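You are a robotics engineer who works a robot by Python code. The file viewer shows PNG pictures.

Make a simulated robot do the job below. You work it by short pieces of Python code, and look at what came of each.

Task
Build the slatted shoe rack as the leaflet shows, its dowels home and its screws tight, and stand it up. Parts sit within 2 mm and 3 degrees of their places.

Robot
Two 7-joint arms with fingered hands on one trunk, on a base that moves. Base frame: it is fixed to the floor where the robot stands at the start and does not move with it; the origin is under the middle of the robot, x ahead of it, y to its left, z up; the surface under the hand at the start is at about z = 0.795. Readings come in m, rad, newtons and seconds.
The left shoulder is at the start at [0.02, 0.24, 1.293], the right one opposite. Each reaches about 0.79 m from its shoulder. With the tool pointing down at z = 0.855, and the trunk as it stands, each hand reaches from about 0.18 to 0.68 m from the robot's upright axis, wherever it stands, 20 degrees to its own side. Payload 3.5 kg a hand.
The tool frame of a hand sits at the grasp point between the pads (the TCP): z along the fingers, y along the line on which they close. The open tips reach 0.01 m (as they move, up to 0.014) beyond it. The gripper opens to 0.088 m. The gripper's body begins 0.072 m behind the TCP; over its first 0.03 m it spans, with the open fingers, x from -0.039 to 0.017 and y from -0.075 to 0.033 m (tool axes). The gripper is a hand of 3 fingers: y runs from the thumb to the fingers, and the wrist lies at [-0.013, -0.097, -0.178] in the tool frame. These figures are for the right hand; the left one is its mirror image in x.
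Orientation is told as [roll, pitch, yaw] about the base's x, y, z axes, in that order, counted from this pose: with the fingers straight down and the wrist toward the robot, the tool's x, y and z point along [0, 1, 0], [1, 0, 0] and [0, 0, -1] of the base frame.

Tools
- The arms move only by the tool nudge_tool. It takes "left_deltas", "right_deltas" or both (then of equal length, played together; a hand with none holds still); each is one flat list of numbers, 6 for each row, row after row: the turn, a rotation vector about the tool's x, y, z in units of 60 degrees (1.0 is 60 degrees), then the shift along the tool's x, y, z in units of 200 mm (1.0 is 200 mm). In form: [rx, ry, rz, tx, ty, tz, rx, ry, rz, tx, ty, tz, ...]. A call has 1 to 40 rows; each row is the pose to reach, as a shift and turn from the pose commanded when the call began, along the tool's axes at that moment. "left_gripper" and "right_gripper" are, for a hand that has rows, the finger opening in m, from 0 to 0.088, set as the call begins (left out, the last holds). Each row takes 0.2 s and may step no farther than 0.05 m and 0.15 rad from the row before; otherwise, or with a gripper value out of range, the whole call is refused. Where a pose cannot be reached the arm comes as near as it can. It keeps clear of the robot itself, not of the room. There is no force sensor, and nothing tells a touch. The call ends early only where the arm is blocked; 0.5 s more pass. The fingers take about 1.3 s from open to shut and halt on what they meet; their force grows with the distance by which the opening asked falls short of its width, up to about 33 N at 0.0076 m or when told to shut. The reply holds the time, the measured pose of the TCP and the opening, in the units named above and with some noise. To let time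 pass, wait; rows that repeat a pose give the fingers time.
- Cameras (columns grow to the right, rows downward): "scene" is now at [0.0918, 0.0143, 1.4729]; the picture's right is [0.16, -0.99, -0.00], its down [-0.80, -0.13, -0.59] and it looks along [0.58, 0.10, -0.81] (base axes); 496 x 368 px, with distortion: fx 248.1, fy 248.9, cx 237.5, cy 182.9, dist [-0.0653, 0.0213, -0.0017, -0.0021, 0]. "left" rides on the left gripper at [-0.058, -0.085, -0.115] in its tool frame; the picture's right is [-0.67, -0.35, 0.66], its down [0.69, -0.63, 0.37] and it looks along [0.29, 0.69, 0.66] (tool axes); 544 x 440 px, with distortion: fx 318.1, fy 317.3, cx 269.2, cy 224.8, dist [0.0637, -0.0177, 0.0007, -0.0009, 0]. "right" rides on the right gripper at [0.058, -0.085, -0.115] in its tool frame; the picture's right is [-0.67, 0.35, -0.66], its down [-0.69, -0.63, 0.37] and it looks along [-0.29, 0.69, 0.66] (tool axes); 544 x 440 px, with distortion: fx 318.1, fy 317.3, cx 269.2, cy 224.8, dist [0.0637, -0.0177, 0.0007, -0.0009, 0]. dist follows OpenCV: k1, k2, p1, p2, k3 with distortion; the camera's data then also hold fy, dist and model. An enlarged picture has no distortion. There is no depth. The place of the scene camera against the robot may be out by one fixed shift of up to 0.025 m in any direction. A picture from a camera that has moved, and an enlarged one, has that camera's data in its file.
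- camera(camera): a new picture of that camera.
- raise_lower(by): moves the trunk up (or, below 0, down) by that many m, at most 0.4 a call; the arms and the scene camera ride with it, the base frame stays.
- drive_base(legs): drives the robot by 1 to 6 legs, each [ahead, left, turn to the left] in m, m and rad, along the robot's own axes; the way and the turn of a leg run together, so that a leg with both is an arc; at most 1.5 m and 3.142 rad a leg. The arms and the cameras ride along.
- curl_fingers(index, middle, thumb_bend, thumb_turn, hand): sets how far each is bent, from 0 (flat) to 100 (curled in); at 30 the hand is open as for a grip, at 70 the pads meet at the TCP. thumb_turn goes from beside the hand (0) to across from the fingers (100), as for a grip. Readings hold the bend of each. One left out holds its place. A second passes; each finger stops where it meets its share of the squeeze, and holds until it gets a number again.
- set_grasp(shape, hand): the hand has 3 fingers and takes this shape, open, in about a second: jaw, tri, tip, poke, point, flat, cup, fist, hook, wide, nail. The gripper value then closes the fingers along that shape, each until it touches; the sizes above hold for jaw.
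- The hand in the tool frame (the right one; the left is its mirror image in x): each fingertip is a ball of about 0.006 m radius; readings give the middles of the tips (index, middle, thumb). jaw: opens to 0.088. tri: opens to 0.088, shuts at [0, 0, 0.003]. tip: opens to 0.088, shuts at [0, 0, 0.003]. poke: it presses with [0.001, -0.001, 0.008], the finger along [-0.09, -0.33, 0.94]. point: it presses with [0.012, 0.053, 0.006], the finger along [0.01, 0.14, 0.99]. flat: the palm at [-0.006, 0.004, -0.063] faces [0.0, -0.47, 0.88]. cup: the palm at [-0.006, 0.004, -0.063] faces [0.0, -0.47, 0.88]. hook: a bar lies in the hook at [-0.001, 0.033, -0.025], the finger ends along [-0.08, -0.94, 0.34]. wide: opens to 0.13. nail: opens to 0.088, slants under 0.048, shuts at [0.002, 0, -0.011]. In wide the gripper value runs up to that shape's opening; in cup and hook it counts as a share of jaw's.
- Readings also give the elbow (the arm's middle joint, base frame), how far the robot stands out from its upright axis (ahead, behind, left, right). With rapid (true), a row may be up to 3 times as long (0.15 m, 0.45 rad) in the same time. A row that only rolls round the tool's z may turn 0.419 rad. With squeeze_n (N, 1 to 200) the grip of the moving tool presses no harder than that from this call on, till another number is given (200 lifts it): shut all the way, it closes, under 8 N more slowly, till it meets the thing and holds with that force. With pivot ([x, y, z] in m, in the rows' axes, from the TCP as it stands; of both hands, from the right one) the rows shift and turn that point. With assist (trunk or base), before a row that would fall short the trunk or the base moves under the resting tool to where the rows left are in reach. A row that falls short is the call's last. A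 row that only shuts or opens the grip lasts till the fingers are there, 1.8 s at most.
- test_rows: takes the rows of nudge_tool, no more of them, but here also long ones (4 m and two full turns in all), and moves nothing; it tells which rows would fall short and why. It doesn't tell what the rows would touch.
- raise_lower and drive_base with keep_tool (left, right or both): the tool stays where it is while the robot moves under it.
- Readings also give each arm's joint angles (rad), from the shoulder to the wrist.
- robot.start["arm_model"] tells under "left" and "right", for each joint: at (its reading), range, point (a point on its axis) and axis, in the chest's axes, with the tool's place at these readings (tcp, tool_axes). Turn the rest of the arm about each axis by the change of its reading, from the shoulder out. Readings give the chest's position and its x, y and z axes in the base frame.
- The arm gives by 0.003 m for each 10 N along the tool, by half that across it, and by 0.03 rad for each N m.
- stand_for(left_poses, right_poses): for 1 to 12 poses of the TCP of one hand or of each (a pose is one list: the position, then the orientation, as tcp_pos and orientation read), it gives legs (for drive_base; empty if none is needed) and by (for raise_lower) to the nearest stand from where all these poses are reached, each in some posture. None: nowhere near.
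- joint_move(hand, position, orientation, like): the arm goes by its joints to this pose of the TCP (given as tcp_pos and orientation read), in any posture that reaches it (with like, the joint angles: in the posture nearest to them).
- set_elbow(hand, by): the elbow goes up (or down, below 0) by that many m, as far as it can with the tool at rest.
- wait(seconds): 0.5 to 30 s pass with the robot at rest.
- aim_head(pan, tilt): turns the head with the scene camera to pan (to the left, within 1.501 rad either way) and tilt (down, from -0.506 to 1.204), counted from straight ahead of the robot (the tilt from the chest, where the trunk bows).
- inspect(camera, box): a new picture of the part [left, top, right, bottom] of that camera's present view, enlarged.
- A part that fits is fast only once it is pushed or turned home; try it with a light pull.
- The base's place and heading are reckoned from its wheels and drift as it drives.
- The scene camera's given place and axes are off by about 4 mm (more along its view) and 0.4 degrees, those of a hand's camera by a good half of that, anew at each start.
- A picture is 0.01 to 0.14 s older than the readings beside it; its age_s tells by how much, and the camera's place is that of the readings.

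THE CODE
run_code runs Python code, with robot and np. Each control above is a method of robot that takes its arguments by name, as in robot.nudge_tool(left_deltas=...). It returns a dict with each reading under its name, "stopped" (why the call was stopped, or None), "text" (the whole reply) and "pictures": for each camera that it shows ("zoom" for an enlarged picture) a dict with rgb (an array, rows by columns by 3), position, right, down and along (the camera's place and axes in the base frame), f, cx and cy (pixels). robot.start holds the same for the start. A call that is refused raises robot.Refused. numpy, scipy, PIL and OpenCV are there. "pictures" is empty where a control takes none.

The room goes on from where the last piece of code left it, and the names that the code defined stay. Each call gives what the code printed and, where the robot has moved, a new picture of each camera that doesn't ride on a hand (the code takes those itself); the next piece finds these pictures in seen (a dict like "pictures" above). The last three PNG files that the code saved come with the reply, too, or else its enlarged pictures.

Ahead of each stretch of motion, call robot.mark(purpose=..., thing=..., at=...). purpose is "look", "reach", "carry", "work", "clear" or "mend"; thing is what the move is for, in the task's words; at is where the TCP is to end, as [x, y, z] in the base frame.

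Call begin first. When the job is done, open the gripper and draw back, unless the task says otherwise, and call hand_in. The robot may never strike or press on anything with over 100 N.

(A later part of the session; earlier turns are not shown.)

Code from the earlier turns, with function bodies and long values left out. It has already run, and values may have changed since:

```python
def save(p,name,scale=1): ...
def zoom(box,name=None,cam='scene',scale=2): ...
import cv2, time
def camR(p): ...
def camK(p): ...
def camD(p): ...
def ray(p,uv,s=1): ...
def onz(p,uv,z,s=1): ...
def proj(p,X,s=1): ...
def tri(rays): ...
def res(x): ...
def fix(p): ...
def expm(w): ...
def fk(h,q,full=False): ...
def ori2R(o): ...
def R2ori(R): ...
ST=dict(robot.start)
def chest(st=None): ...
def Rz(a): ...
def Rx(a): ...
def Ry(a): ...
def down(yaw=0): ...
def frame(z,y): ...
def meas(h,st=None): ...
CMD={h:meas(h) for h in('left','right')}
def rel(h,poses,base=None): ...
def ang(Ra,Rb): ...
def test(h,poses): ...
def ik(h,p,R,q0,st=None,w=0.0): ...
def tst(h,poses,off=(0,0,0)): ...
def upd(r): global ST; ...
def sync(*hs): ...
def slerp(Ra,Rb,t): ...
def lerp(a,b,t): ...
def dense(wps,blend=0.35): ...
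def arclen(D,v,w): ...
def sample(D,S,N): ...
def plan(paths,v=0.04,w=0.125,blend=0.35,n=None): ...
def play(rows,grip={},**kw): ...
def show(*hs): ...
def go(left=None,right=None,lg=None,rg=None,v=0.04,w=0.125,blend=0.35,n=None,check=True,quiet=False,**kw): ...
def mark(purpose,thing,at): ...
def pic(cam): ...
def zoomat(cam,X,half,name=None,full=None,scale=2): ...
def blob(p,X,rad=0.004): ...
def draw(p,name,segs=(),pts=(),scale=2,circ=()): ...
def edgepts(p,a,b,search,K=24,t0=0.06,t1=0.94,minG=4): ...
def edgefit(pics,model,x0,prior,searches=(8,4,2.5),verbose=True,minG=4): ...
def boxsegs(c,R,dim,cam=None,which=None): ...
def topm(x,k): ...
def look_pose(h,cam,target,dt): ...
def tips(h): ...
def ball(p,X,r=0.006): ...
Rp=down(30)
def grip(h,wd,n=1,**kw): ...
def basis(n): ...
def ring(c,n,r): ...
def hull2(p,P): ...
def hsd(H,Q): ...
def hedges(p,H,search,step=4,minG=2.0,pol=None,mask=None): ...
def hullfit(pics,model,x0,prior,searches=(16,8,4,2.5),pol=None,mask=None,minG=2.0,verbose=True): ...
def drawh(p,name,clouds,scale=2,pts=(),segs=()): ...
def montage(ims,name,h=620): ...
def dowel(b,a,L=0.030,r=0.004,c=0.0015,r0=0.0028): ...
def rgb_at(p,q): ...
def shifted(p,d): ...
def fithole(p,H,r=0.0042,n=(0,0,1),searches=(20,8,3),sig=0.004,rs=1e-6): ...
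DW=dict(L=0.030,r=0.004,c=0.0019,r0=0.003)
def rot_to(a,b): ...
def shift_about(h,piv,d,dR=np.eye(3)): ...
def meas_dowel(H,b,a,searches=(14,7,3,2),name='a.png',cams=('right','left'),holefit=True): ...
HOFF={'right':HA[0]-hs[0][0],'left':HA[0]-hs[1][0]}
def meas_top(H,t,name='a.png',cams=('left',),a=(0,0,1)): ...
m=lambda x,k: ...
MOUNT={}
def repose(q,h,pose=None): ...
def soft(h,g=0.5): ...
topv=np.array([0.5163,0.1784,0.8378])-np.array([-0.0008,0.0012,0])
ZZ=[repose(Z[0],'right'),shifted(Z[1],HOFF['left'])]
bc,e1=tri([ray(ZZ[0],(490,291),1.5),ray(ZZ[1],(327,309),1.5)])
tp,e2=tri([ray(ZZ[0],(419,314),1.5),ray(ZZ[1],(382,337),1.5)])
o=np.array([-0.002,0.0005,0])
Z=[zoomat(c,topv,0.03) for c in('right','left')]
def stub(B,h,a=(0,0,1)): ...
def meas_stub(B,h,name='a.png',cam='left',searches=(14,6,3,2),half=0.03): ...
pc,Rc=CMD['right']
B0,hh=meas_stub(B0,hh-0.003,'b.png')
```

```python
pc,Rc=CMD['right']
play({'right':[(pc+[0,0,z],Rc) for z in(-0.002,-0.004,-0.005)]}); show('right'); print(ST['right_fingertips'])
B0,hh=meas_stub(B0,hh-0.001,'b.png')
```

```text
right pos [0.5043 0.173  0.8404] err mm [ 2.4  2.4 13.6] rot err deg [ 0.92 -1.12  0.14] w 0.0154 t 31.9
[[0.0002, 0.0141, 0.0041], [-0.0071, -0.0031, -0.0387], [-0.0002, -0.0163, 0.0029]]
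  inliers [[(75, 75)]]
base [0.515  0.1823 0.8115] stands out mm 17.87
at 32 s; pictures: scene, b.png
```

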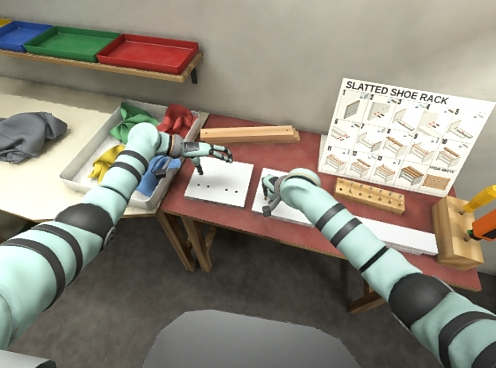

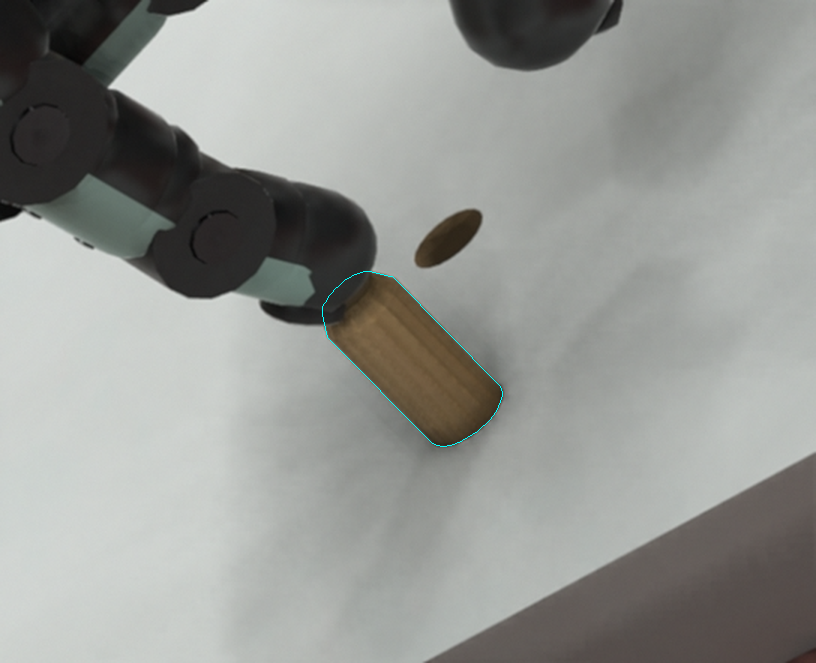

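```python
pc,Rc=CMD['right']
play({'right':[(pc+[0,0,z],Rc) for z in(-0.002,-0.0035)]}); show('right'); print(ST['right_fingertips'])
B0,hh=meas_stub(B0,hh,'b.png')
```

```text
right pos [0.5035 0.1723 0.8405] err mm [ 1.6  1.7 17.2] rot err deg [ 0.99 -1.48  0.25] w 0.0195 t 32.5
[[-0.0005, 0.0151, 0.0024], [-0.0071, -0.0031, -0.0387], [-0.0002, -0.0163, 0.0029]]
  inliers [[(74, 78)]]
base [0.5159 0.1818 0.8115] stands out mm 16.58
at 33 s; pictures: scene, b.png
```

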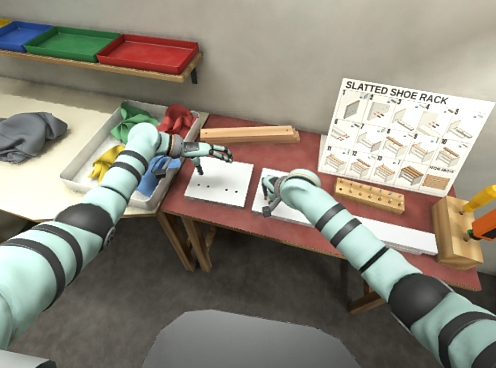

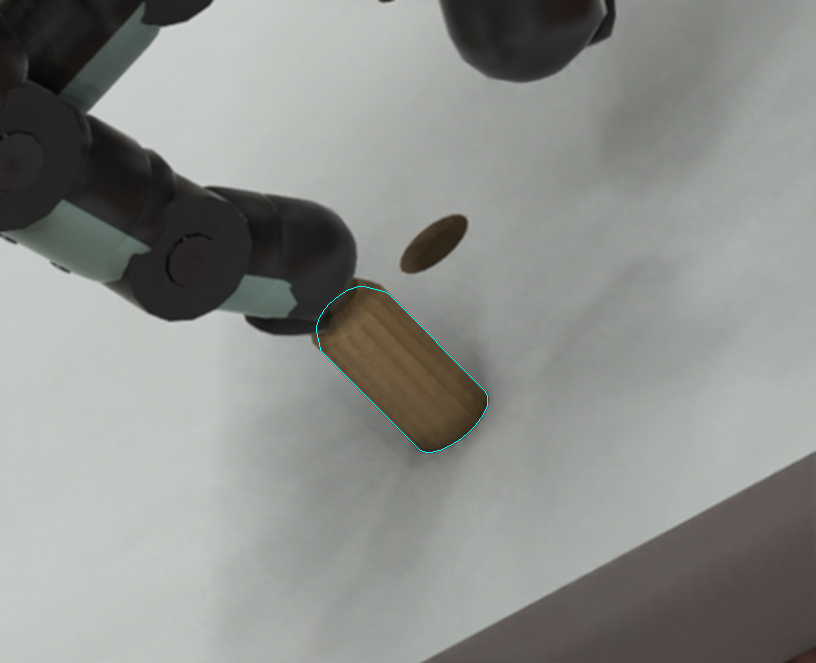

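```python
zb=zoomat('scene',[0.59,-0.14,0.822],0.13)
def blk(x,k): return boxsegs(np.r_[x[0],x[1],0.822-0.0135],Rz(x[2]),[0.0605,0.211,0.027],which=lambda ax,m:m[2]>0)
xb=edgefit([zb],blk,[0.586,-0.143,-10],[.01,.01,3],searches=(14,6,3)); print(xb)
def slot(i,row): return np.r_[xb[:2],0]+Rz(xb[2])@np.array([-0.015+0.03*row,0.09-0.03*i,0])+[0,0,0.8362]
draw(zb,'a.png',blk(xb,0),pts=[slot(i,0) for i in range(7)]+[slot(0,1)])
print(slot(0,0),slot(1,0),slot(0,1))
```

```text
0/0:n24 -0.1 0/1:n24 +2.1 0/2:n24 +0.3 0/3:n24 -0.2
[ 0.5842 -0.1469 -9.9048]
[ 0.5849 -0.0557  0.8362] [ 0.5797 -0.0853  0.8362] [ 0.6145 -0.0609  0.8362]
at 33 s; pictures: a.png
```

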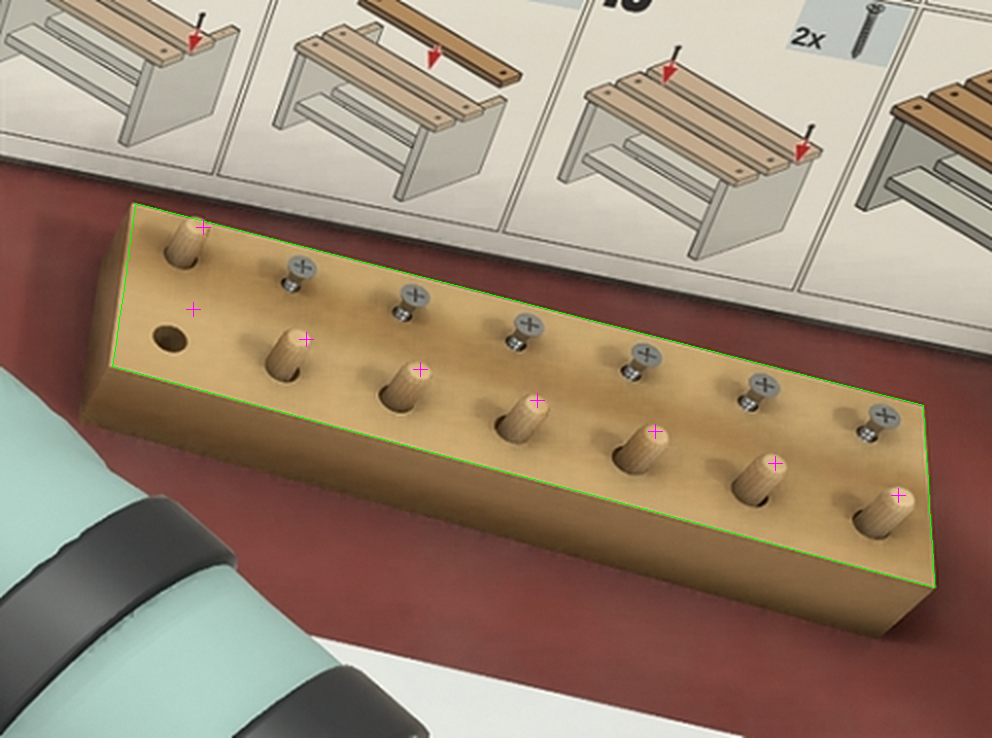

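```python
def slot(i,row): return np.array([0.586,-0.0528,0.8362])+Rz(-9.9)@np.array([0.03*row,-0.03*i,0])
def rpic(X,half=0.03,h='right'): return repose(zoomat(h,X,half),h)
d1=slot(1,0); pc,Rc=CMD['right']
mark('reach','dowel',d1+[0,0,0.017])
go(right=[(pc+[0,0,0.045],Rp),(d1+[-0.005,0.02,0.035],Rp),(d1+[0,0,0.017],Rp)]); soft('right')
zr=rpic(d1); drawh(zr,'a.png',[stub(d1-[0,0,0.0142],0.0142)])
```

```text
right pos [ 0.5809 -0.0814  0.8526] err mm [ 0.1  1.  -0.6] rot err deg [ 0.03 -0.05  0.14] w 0.0182 t 35.5
at 36 s; pictures: scene, a.png
```

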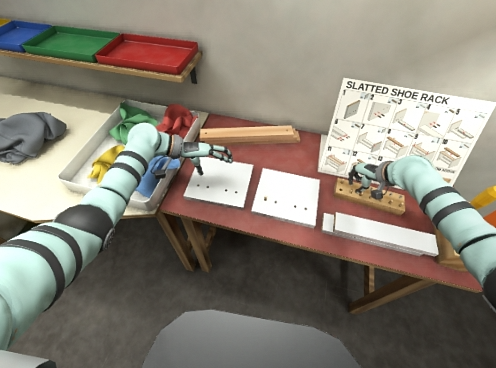

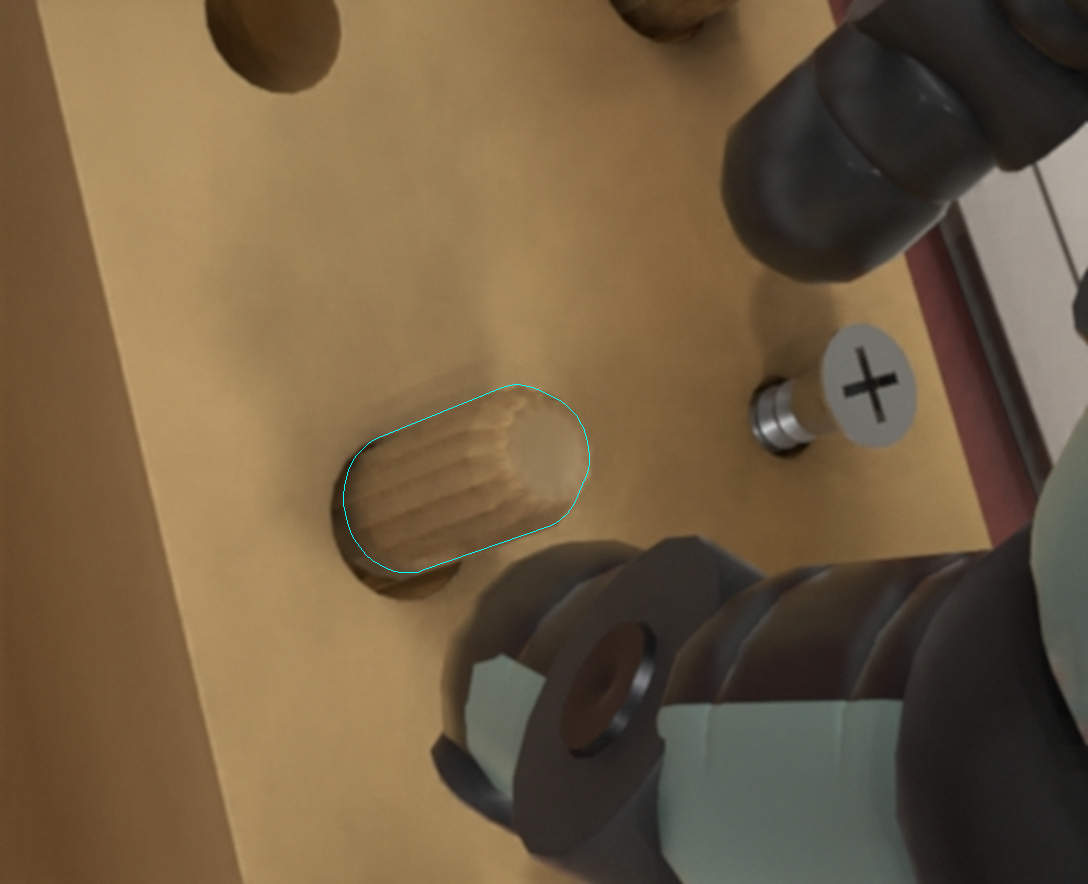

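```python
PAN=(0.172,0.192,0.016)
def fitA(x0):
    q=zoomat('scene',[x0[0],x0[1],0.8115],0.15)
    m=lambda x,k:boxsegs(np.r_[x[0],x[1],0.8115-0.008],Rz(x[2]),PAN,which=lambda ax,m:m[2]>0)
    x=edgefit([q],m,x0,[.01,.01,3],searches=(14,5,2.5))
    H=[np.r_[x[:2],0.8115]+Rz(x[2])@np.array([-0.036,y,0]) for y in(0.062,0.030,-0.030,-0.062)]
    return x,H,q
xA,HA,q=fitA([0.546,0.112,-5.5]); print(xA,HA,[fithole(q,h,0.004,searches=(8,3))[0] for h in HA[1:]])
def pick_dowel(d,yaw=30,over=None):
    R=down(yaw); g=np.r_[d[:2],0.8330]-R@np.array([-0.0007,-0.0005,0])
    mark('reach','dowel',g)
    go(right=[(g+[0,0,0.010],R),(g,R)],v=0.012,quiet=True)
    grip('right',0.0,n=2,squeeze_n=7)
    z=rpic(g); save(z,'b.png',1.5); return g,R
g,R=pick_dowel(d1+[0,0,0])
```

```text
0/0:n24 -0.2 0/1:n24 +0.2 0/2:n24 +0.1 0/3:n24 -0.1
  inliers [[(24, 24)]]
  inliers [[(24, 24)]]
  inliers [[(24, 24)]]
[ 0.5459  0.1134 -5.8053] [array([0.5163, 0.1787, 0.8115]), array([0.5131, 0.1469, 0.8115]), array([0.507 , 0.0872, 0.8115]), array([0.5038, 0.0554, 0.8115])] [array([0.5128, 0.1473, 0.8115]), array([0.5066, 0.087 , 0.8115]), array([0.5033, 0.0548, 0.8115])]
right pos [ 0.583  -0.0804  0.8334] err mm [2.1 1.1 0.4] rot err deg [ 0.03 -0.05  0.14] w 0.0 t 38.0
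[[0.0012, 0.0055, 0.0044], [-0.0062, -0.003, -0.0433], [-0.0003, -0.0096, 0.0019]] [66.0, 95.0, 67.0, 100.0]
at 38 s; pictures: scene, b.png
```

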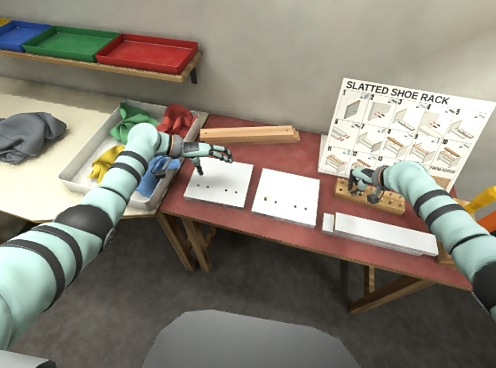

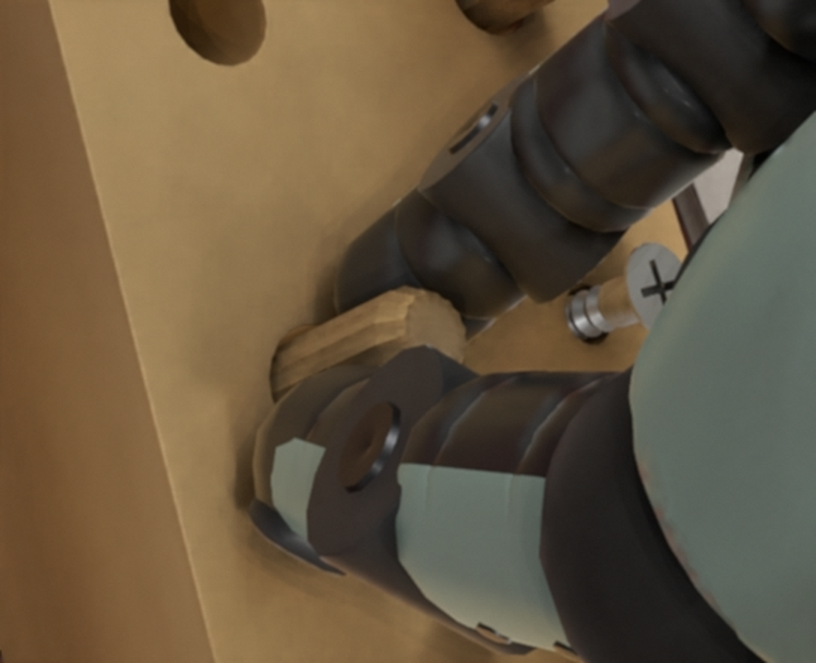

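```python
RB=np.array([0.0006,-0.002,0])   # right-arm frame minus panel frame
def carry_dowel(H,yaw=30,clear=0.006,via=None):
    pc,Rc=CMD['right']; R=down(yaw); tgt=H+RB+[0,0,0.0268+clear]-R@np.array([0,-0.0005,0])
    mark('carry','dowel',tgt)
    rows=plan({'right':[(pc+[0,0,0.022],Rc)]},v=0.009)['right'][:-1]
    keep=CMD['right']; CMD['right']=rows[-1]
    path=[(pc+[0,0,0.05],Rc)]+(via or [])+[(tgt+[0,-0.01,0.03],R),(tgt,R)]
    rows+=plan({'right':path},blend=0.45)['right']; CMD['right']=keep
    t=robot.test_rows(right_deltas=rel('right',rows[:40]))['text']
    if 'fall short' in t: print(t); raise RuntimeError
    play({'right':rows}); show('right'); soft('right',0.3)
    return H+[0,0,clear]
b=carry_dowel(HA[1])
HOFF['right']=np.array([-0.0005,0.0015,0])
b,a=meas_dowel(HA[1],b,[0,0,1],searches=(30,14,7,3,2))
```

```text
right pos [0.5171 0.1467 0.845 ] err mm [3.  1.6 0.7] rot err deg [ 0.03 -0.05  0.14] w 0.0 t 42.2
  inliers [[(28, 28)]]
  hole shift right [-0.1762 -0.0226]
  inliers [[(33, 33)]]
  hole shift left [-0.5268  2.3273]
  inliers [[(106, 111)], [(96, 103)]]
tip - hole mm [-2.03 -1.11  5.84] tilt deg [3.8 2.7]
at 42 s; pictures: scene, a.png
```

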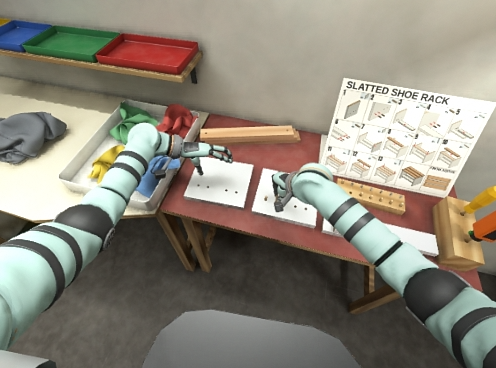

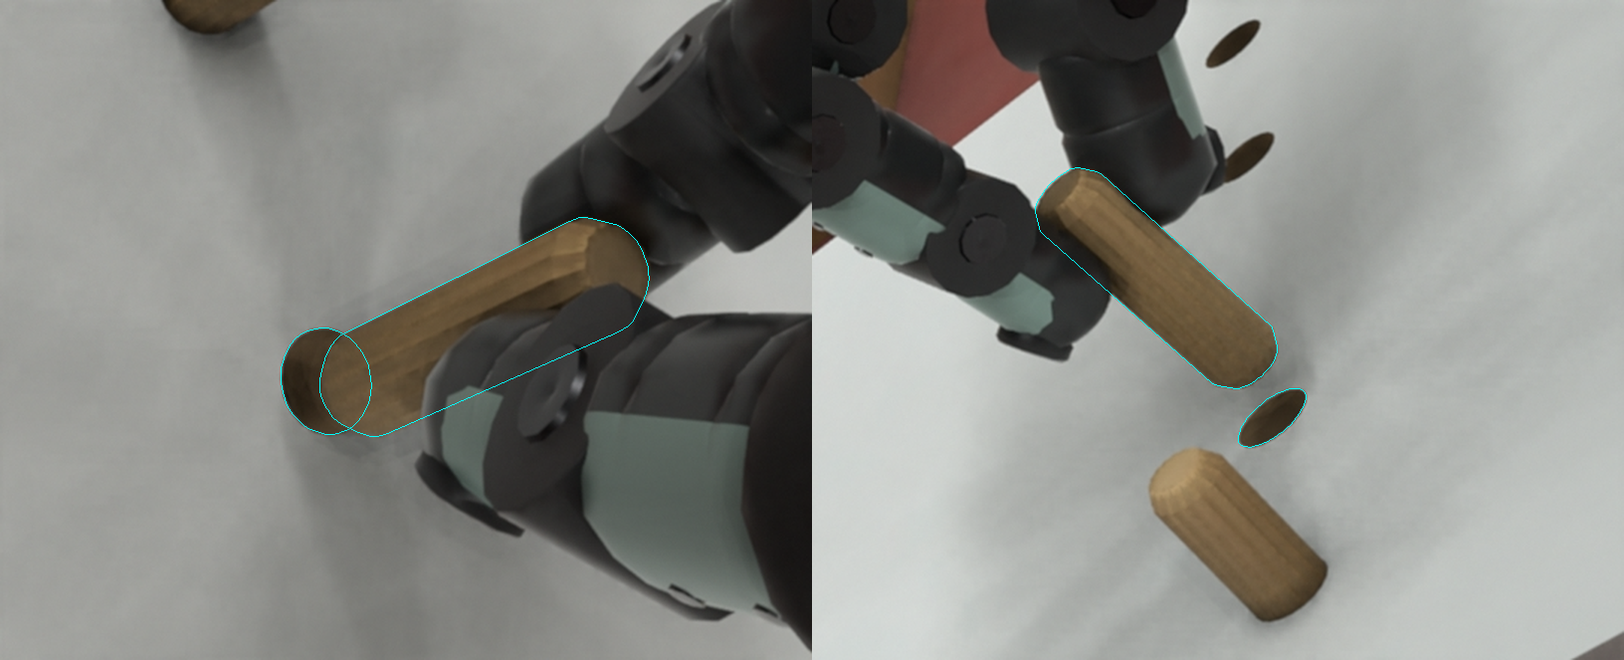

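```python
def align_dowel(H,b,a,hgt=0.0025,**kw):
    nb=H+[0,0,hgt]
    go(right=[shift_about('right',b,nb-b,rot_to(a,[0,0,1]))],n=3,quiet=True)
    return meas_dowel(H,nb,[0,0,1],**kw)
def start_dowel(H,b,depth=0.004):
    pc,Rc=CMD['right']; d=H-b; dz=d[2]-depth
    mark('work','dowel',pc+[d[0],d[1],dz])
    play({'right':[(pc+[d[0],d[1],dz*f],Rc) for f in(0.1,0.4,0.7,0.9,1.0)]}); show('right')
b,a=align_dowel(HA[1],b,a)
if np.linalg.norm((b-HA[1])[:2])<0.0009 and np.linalg.norm(a[:2])<0.035:
    start_dowel(HA[1],b)
    B1,hh=meas_stub(HA[1],0.026,'b.png')
```

```text
inliers [[(26, 26)]]
  hole shift right [-1.3892  0.6062]
  inliers [[(23, 23)]]
  hole shift left [ 0.0125 -0.0393]
  inliers [[(107, 113)], [(94, 103)]]
tip - hole mm [-0.43 -1.03  1.76] tilt deg [-0.1 -0. ]
at 43 s; pictures: scene, a.png
```

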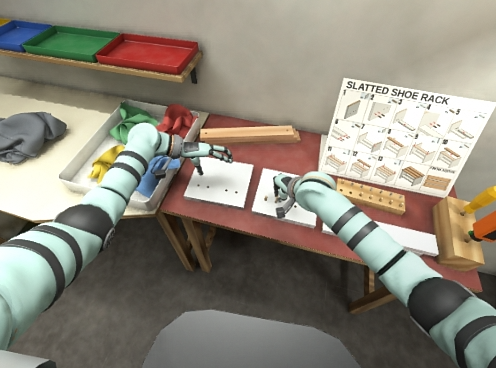

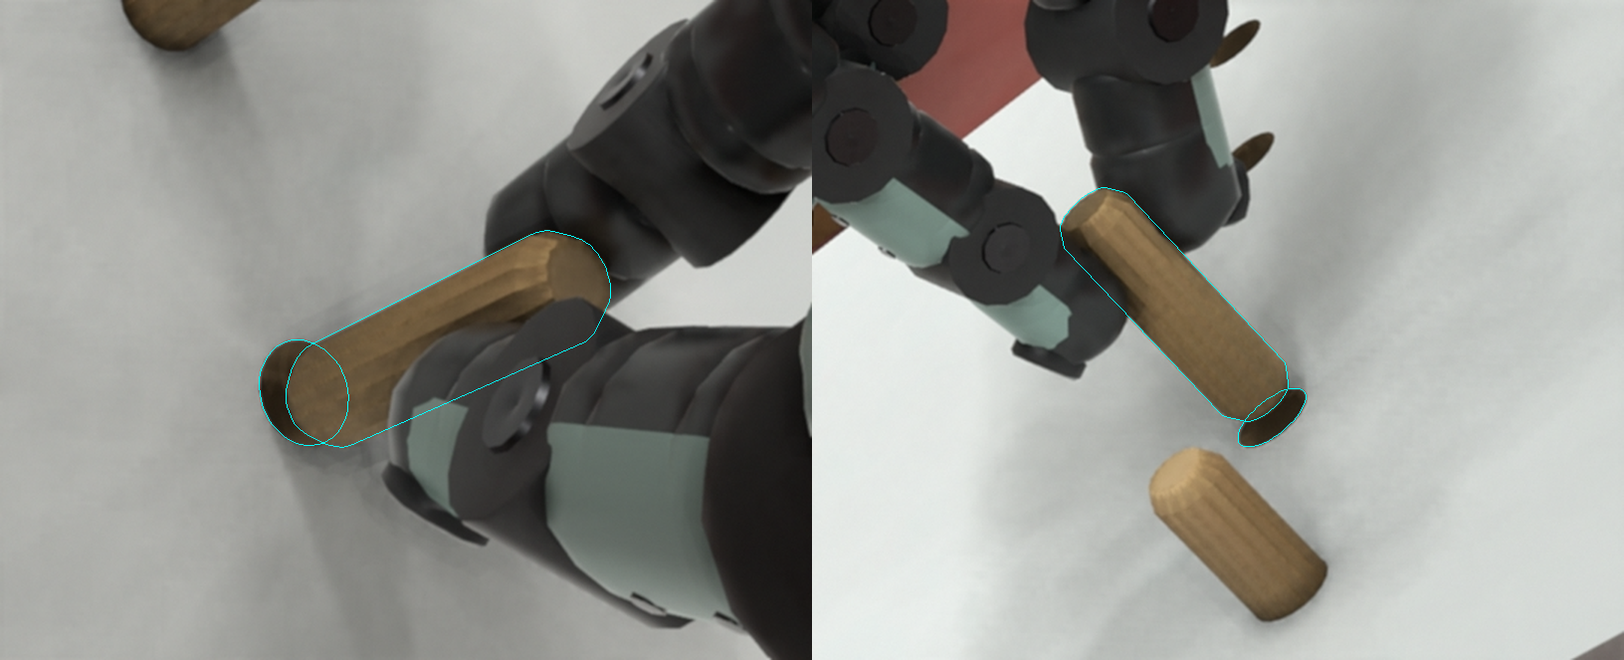

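```python
def nudge_dowel(H,b,hgt=0.0012,**kw):
    nb=H+[0,0,hgt]; pc,Rc=CMD['right']
    play({'right':[(pc+nb-b,Rc)]})
    return meas_dowel(H,nb,[0,0,1],searches=(8,4,2),**kw)
b,a=nudge_dowel(HA[1],b)
if np.linalg.norm((b-HA[1])[:2])<0.0007:
    start_dowel(HA[1],b)
    B1,hh=meas_stub(HA[1],0.026,'b.png')
```

```text
inliers [[(14, 14)]]
  hole shift right [ 1.5701 -0.047 ]
  inliers [[(20, 20)]]
  hole shift left [-0.0054 -0.1341]
  inliers [[(103, 110)], [(101, 105)]]
tip - hole mm [-0.62  0.7   1.8 ] tilt deg [0.3 0.1]
at 44 s; pictures: scene, a.png
```

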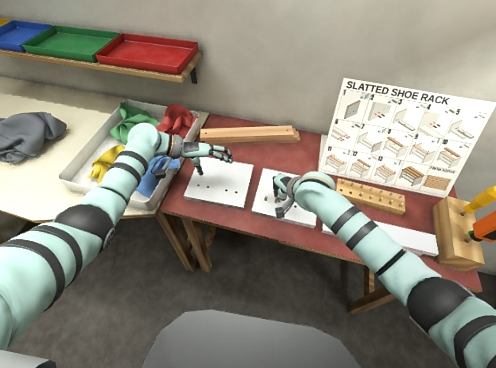

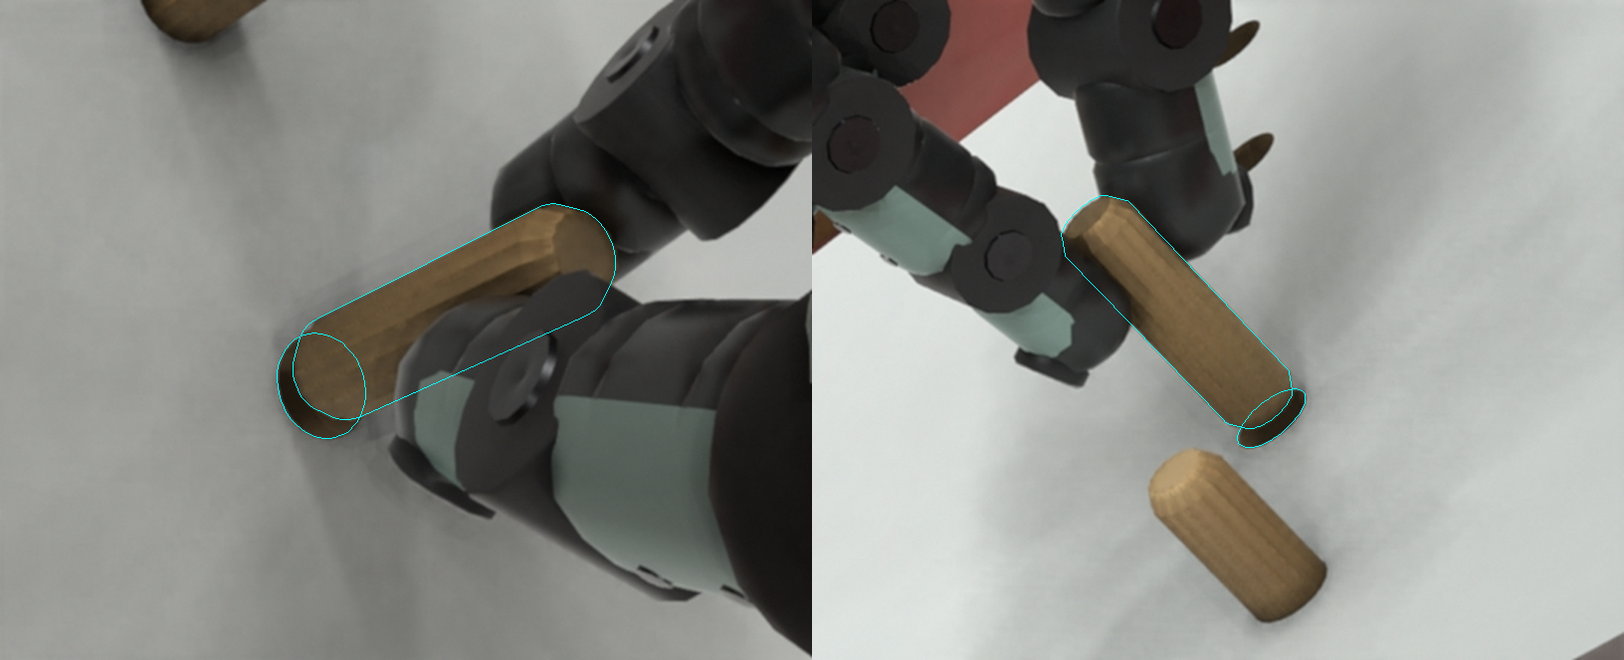

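```python
b,a=meas_dowel(HA[1],b,[0,0,1],searches=(8,4,2))
time.sleep(1.0)
b,a=meas_dowel(HA[1],b,[0,0,1],searches=(8,4,2))
```

```text
inliers [[(22, 22)]]
  hole shift right [ 0.0249 -0.0005]
  inliers [[(21, 21)]]
  hole shift left [-0.003   0.0132]
  inliers [[(105, 111)], [(98, 103)]]
tip - hole mm [-0.62  0.7   1.77] tilt deg [0.3 0.1]
  inliers [[(22, 22)]]
  hole shift right [-0.0011 -0.0037]
  inliers [[(21, 21)]]
  hole shift left [0.009  0.0065]
  inliers [[(105, 111)], [(98, 103)]]
tip - hole mm [-0.63  0.71  1.78] tilt deg [0.3 0.1]
at 44 s; pictures: a.png
```

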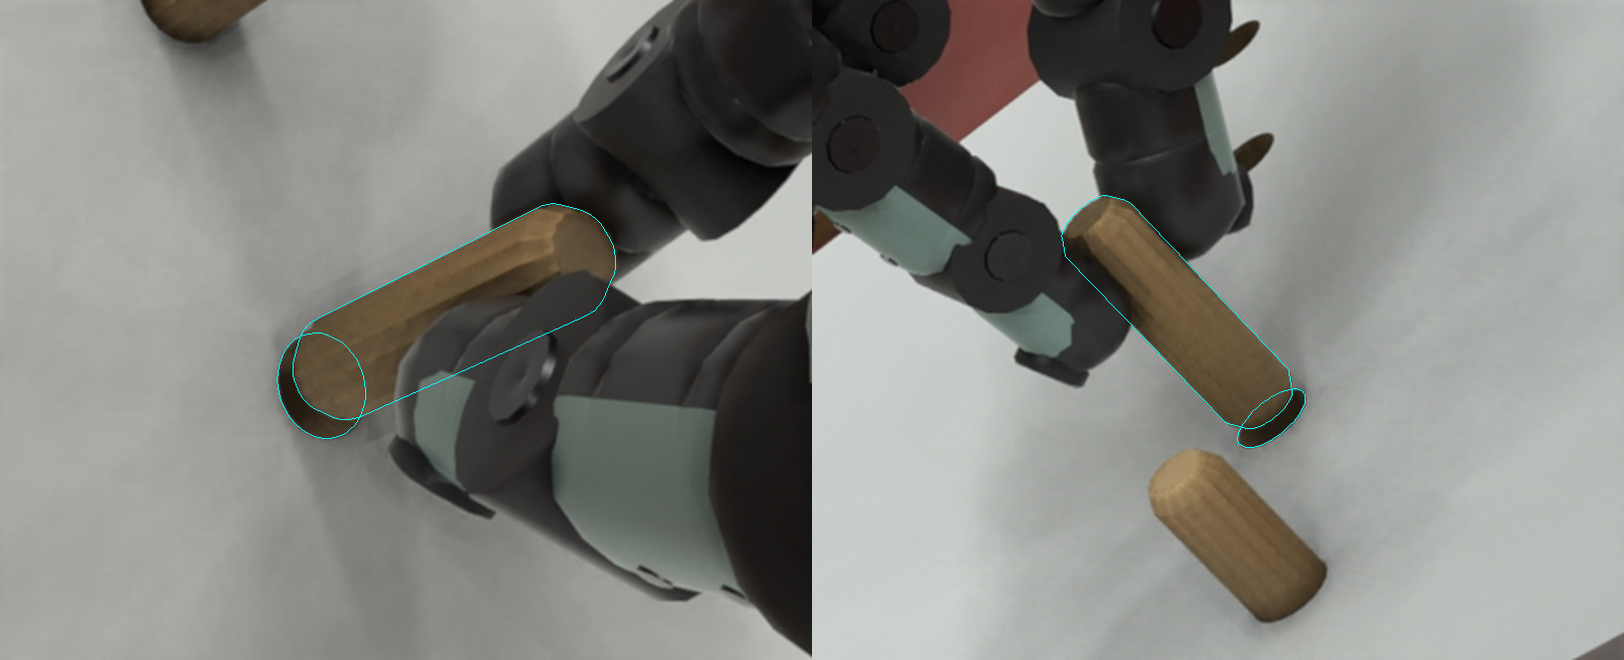

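```python
start_dowel(HA[1],b,depth=0.004)
b,a=meas_dowel(HA[1],HA[1]-[0,0,0.003],[0,0,1],searches=(14,8,4,2),holefit=False)
```

```text
right pos [0.5157 0.1458 0.8357] err mm [-0.6  0.1  0.5] rot err deg [ 0.12 -0.09 -0.11] w 0.0 t 45.0
  inliers [[(99, 108)], [(73, 88)]]
tip - hole mm [ 0.19 -1.03 -1.05] tilt deg [-0.   0.2]
at 45 s; pictures: scene, a.png
```

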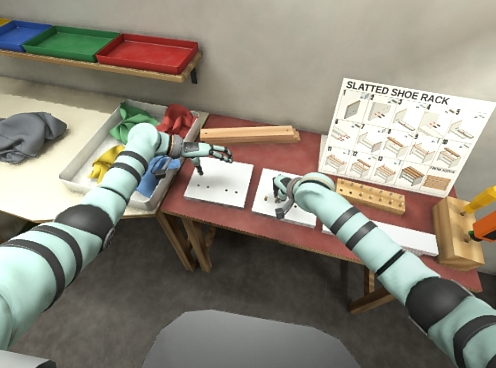

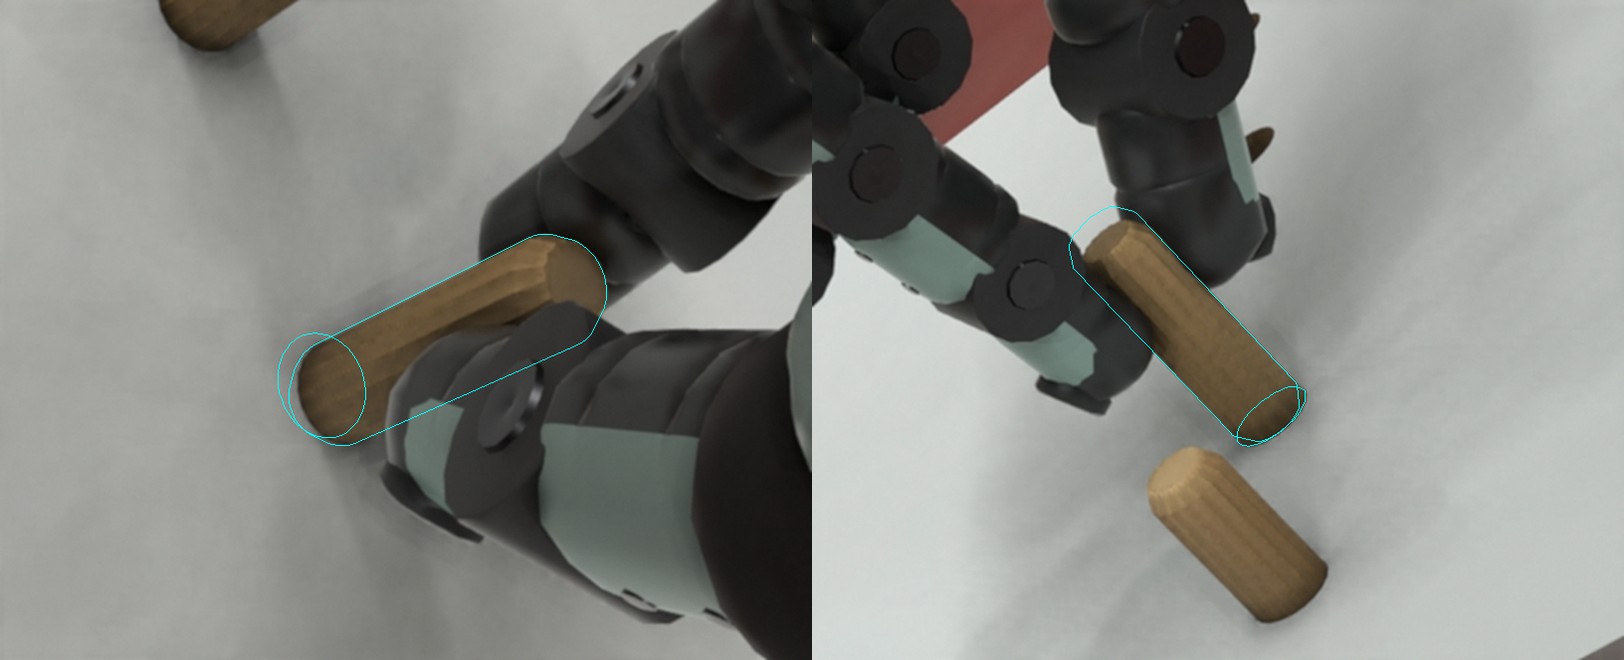

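```python
PIDX=np.array([-0.002,0.0162,0.012])
def over_dowel(H,hh,yaw=30):
    pc,Rc=CMD['right']; R=down(yaw); top=pc+Rc@np.array([-0.0007,-0.0005,-0.0032]); top[2]=H[2]+hh
    tg=top-R@PIDX+[0,0,0.003]; mark('reach','dowel',tg)
    go(right=[(pc+[0,0,0.003],Rc),(np.r_[pc[:2],tg[2]+0.003],R),(tg,R)],rg=0.02,v=0.012,blend=0.45); soft('right',0.3)
    q=rpic(H+[0,0,0.014]); B=np.r_[top[:2],H[2]]
    m=lambda x,k:[stub(B+[x[0],x[1],0],x[2])]
    def mk(k,u,n):
        i=rgb_at(q,u-2.5*n);o=rgb_at(q,u+3*n); return i[0]-i[2]>0.2*i[0] and o.mean()>70
    x=hullfit([q],m,[0,0,hh],[.002,.002,.001],searches=(24,12,6,3),mask=mk)
    B=B+[x[0],x[1],0]; pc,Rc=CMD['right']; print('dowel in tool',Rc.T@(B+[0,0,x[2]]-pc),'h',x[2])
    ql=zoomat('left',H+[0,0,0.018],0.03)
    montage([drawh(q,None,m(x,0),scale=1.5),draw(ql,None,scale=1.5)],'a.png',h=660)
    return B
def press_dowel(B,hfinal,over=0.0165,yaw=30):
    pc,Rc=CMD['right']; tg=B+[0,0,hfinal]-Rc@PIDX-[0,0,over]; mark('work','dowel',tg+[0,0,over])
    n=int(np.ceil((pc[2]-tg[2])/0.0035)); zs=np.r_[pc[2]-0.001,np.linspace(pc[2]-0.001,tg[2],n+1)[1:]]
    play({'right':[(np.r_[tg[:2],z],Rc) for z in zs]}); show('right')
B1,hh=meas_stub(HA[1],0.026,'b.png')
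if hh<0.0275: B=over_dowel(HA[1],hh)
```

```text
inliers [[(92, 94)]]
base [0.5131 0.147  0.8115] stands out mm 27.45
right pos [0.5013 0.1373 0.8547] err mm [ 0.3 -1.1  0.7] rot err deg [-0.1  -0.39 -0.04] w 0.0236 t 46.4
  inliers [[(29, 32)]]
dowel in tool [-0.001   0.0155  0.0152] h 0.027453767781313327
at 47 s; pictures: scene, b.png, a.png
```

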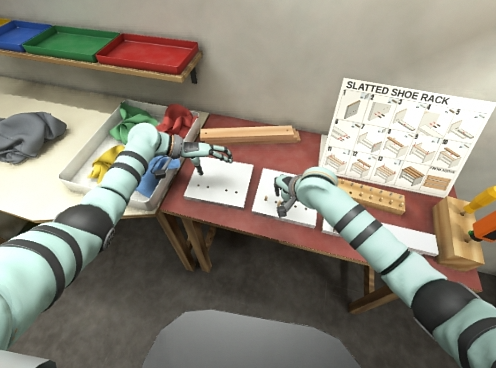

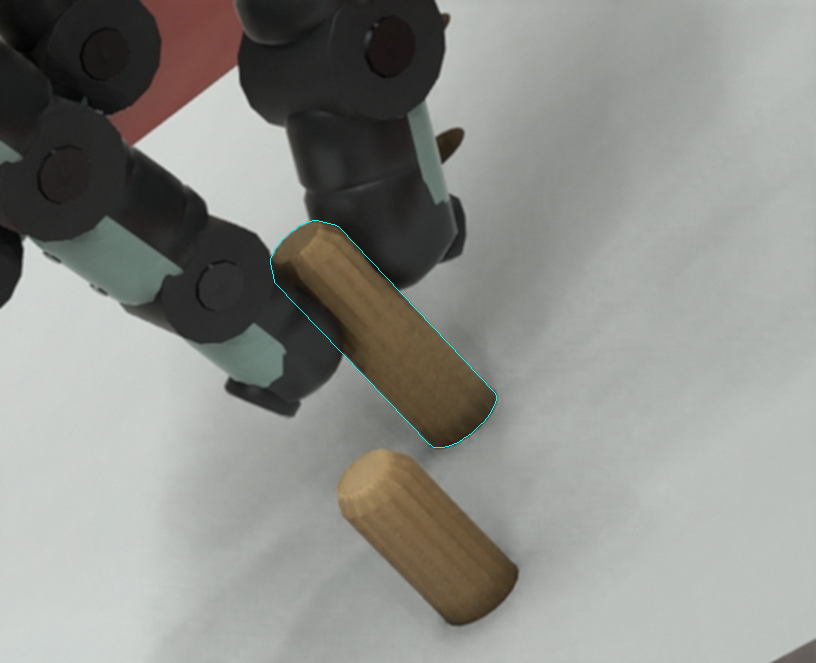

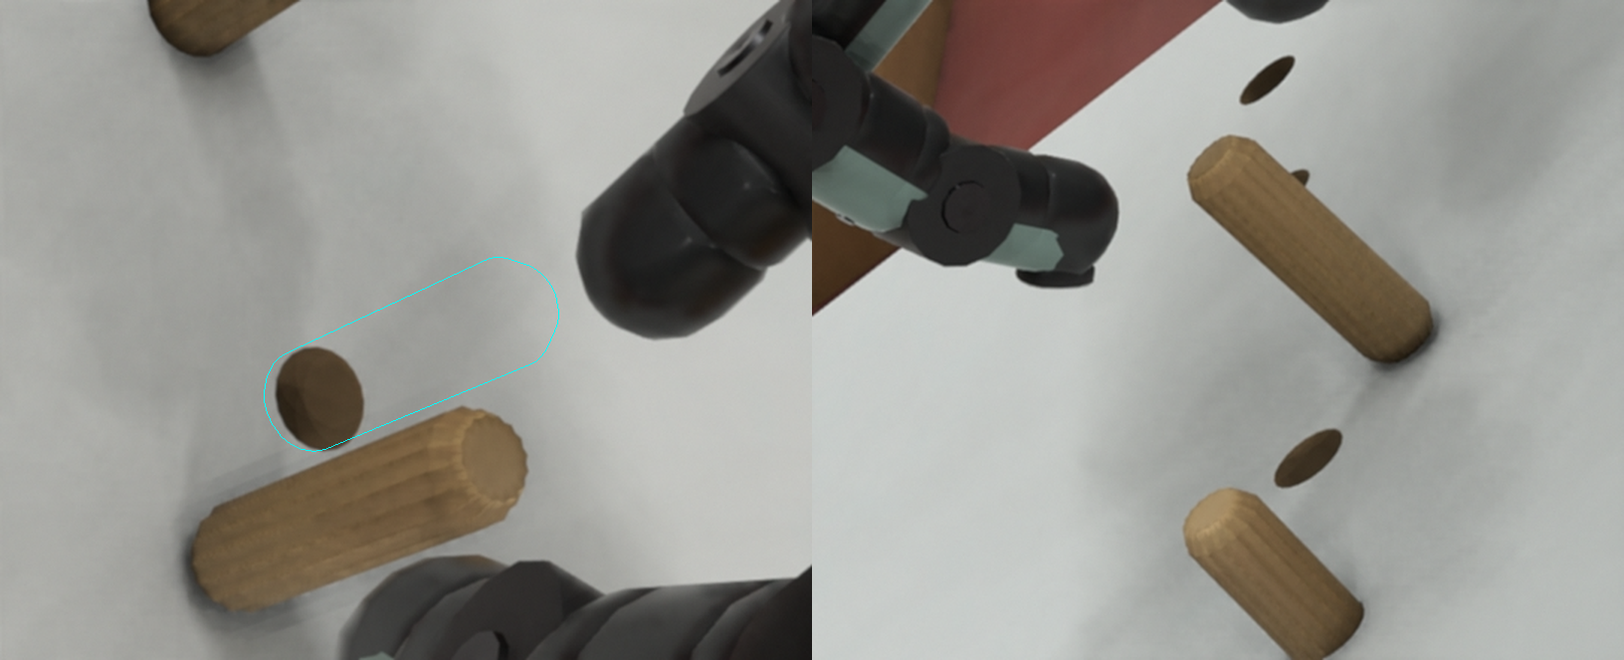

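```python
time.sleep(2)
Z=[zoomat(c,HA[1]+[-0.005,-0.01,0.012],0.06) for c in('right','left')]
montage([draw(q,None,scale=1.5) for q in Z],'a.png',h=660)
zs=zoomat('scene',HA[1],0.15,'b.png')
```

```text
at 50 s; pictures: a.png, b.png
```

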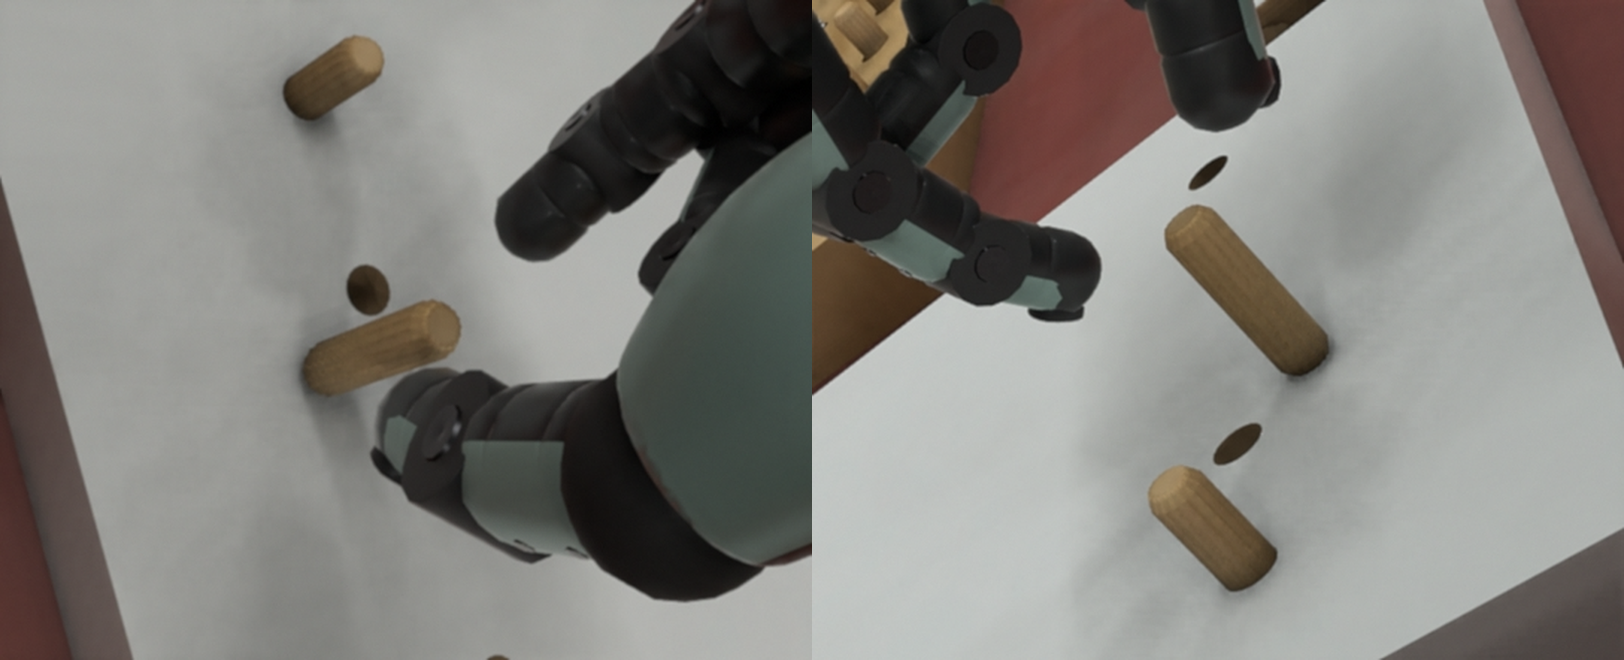

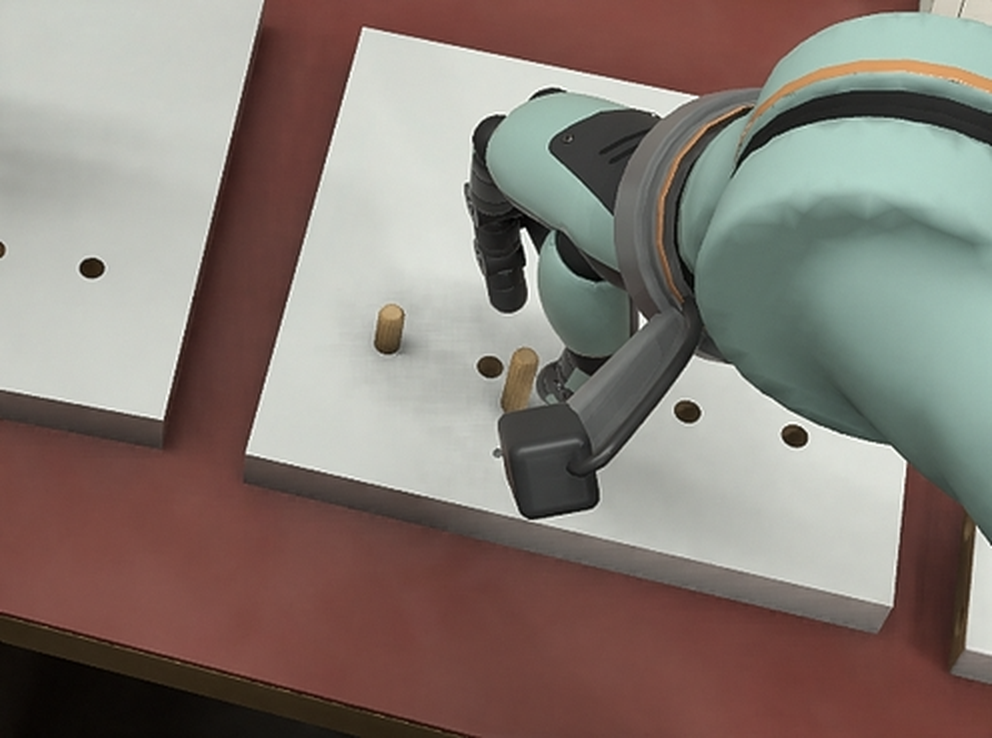

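```python
q=rpic(HA[1]+[-0.005,-0.01,0.012],0.035)
b0=onz(repose(Z[0],'right'),(325,368),0.8125,1.5); b0[2]=0.8115
m=lambda x,k:[dowel(np.r_[x[:2],x[2]],[0,0,1],**DW)]
def mkw(q):
    def mk(k,u,n):
        i=rgb_at(q,u-2.5*n);o=rgb_at(q,u+3*n); return i[0]-i[2]>0.2*i[0] and o.mean()>70
    return mk
x=hullfit([q],m,b0,[.002,.002,1e-5],searches=(24,12,6,3),mask=mkw(q)); print(x, CMD['right'][1].T@(x-CMD['right'][0]))
drawh(q,'a.png',m(x,0),scale=1.5)
# where the two earlier dowels sat in the pinch
R=down(30); g=np.r_[x[:2],0.8115+0.0265]-R@np.array([-0.0005,-0.001,0])
mark('mend','dowel',g)
go(right=[(g+[0,0,0.012],R),(g,R)],v=0.01)
q=rpic(HA[1]+[-0.005,-0.01,0.012],0.035)
x=hullfit([q],m,x,[.002,.002,1e-5],searches=(16,8,3),mask=mkw(q)); print(x, CMD['right'][1].T@(x-CMD['right'][0]))
drawh(q,'b.png',m(x,0),scale=1.5);
```

```text
inliers [[(97, 104)]]
[0.5017 0.1369 0.8115] [-0.0013 -0.0001  0.0427]
right pos [0.5025 0.1381 0.8386] err mm [0.1 0.3 0.6] rot err deg [-0.11  0.07 -0.03] w 0.0227 t 51.5
  inliers [[(104, 111)]]
[0.5012 0.1368 0.8115] [-0.0003 -0.0015  0.0265]
at 52 s; pictures: scene, a.png, b.png
```

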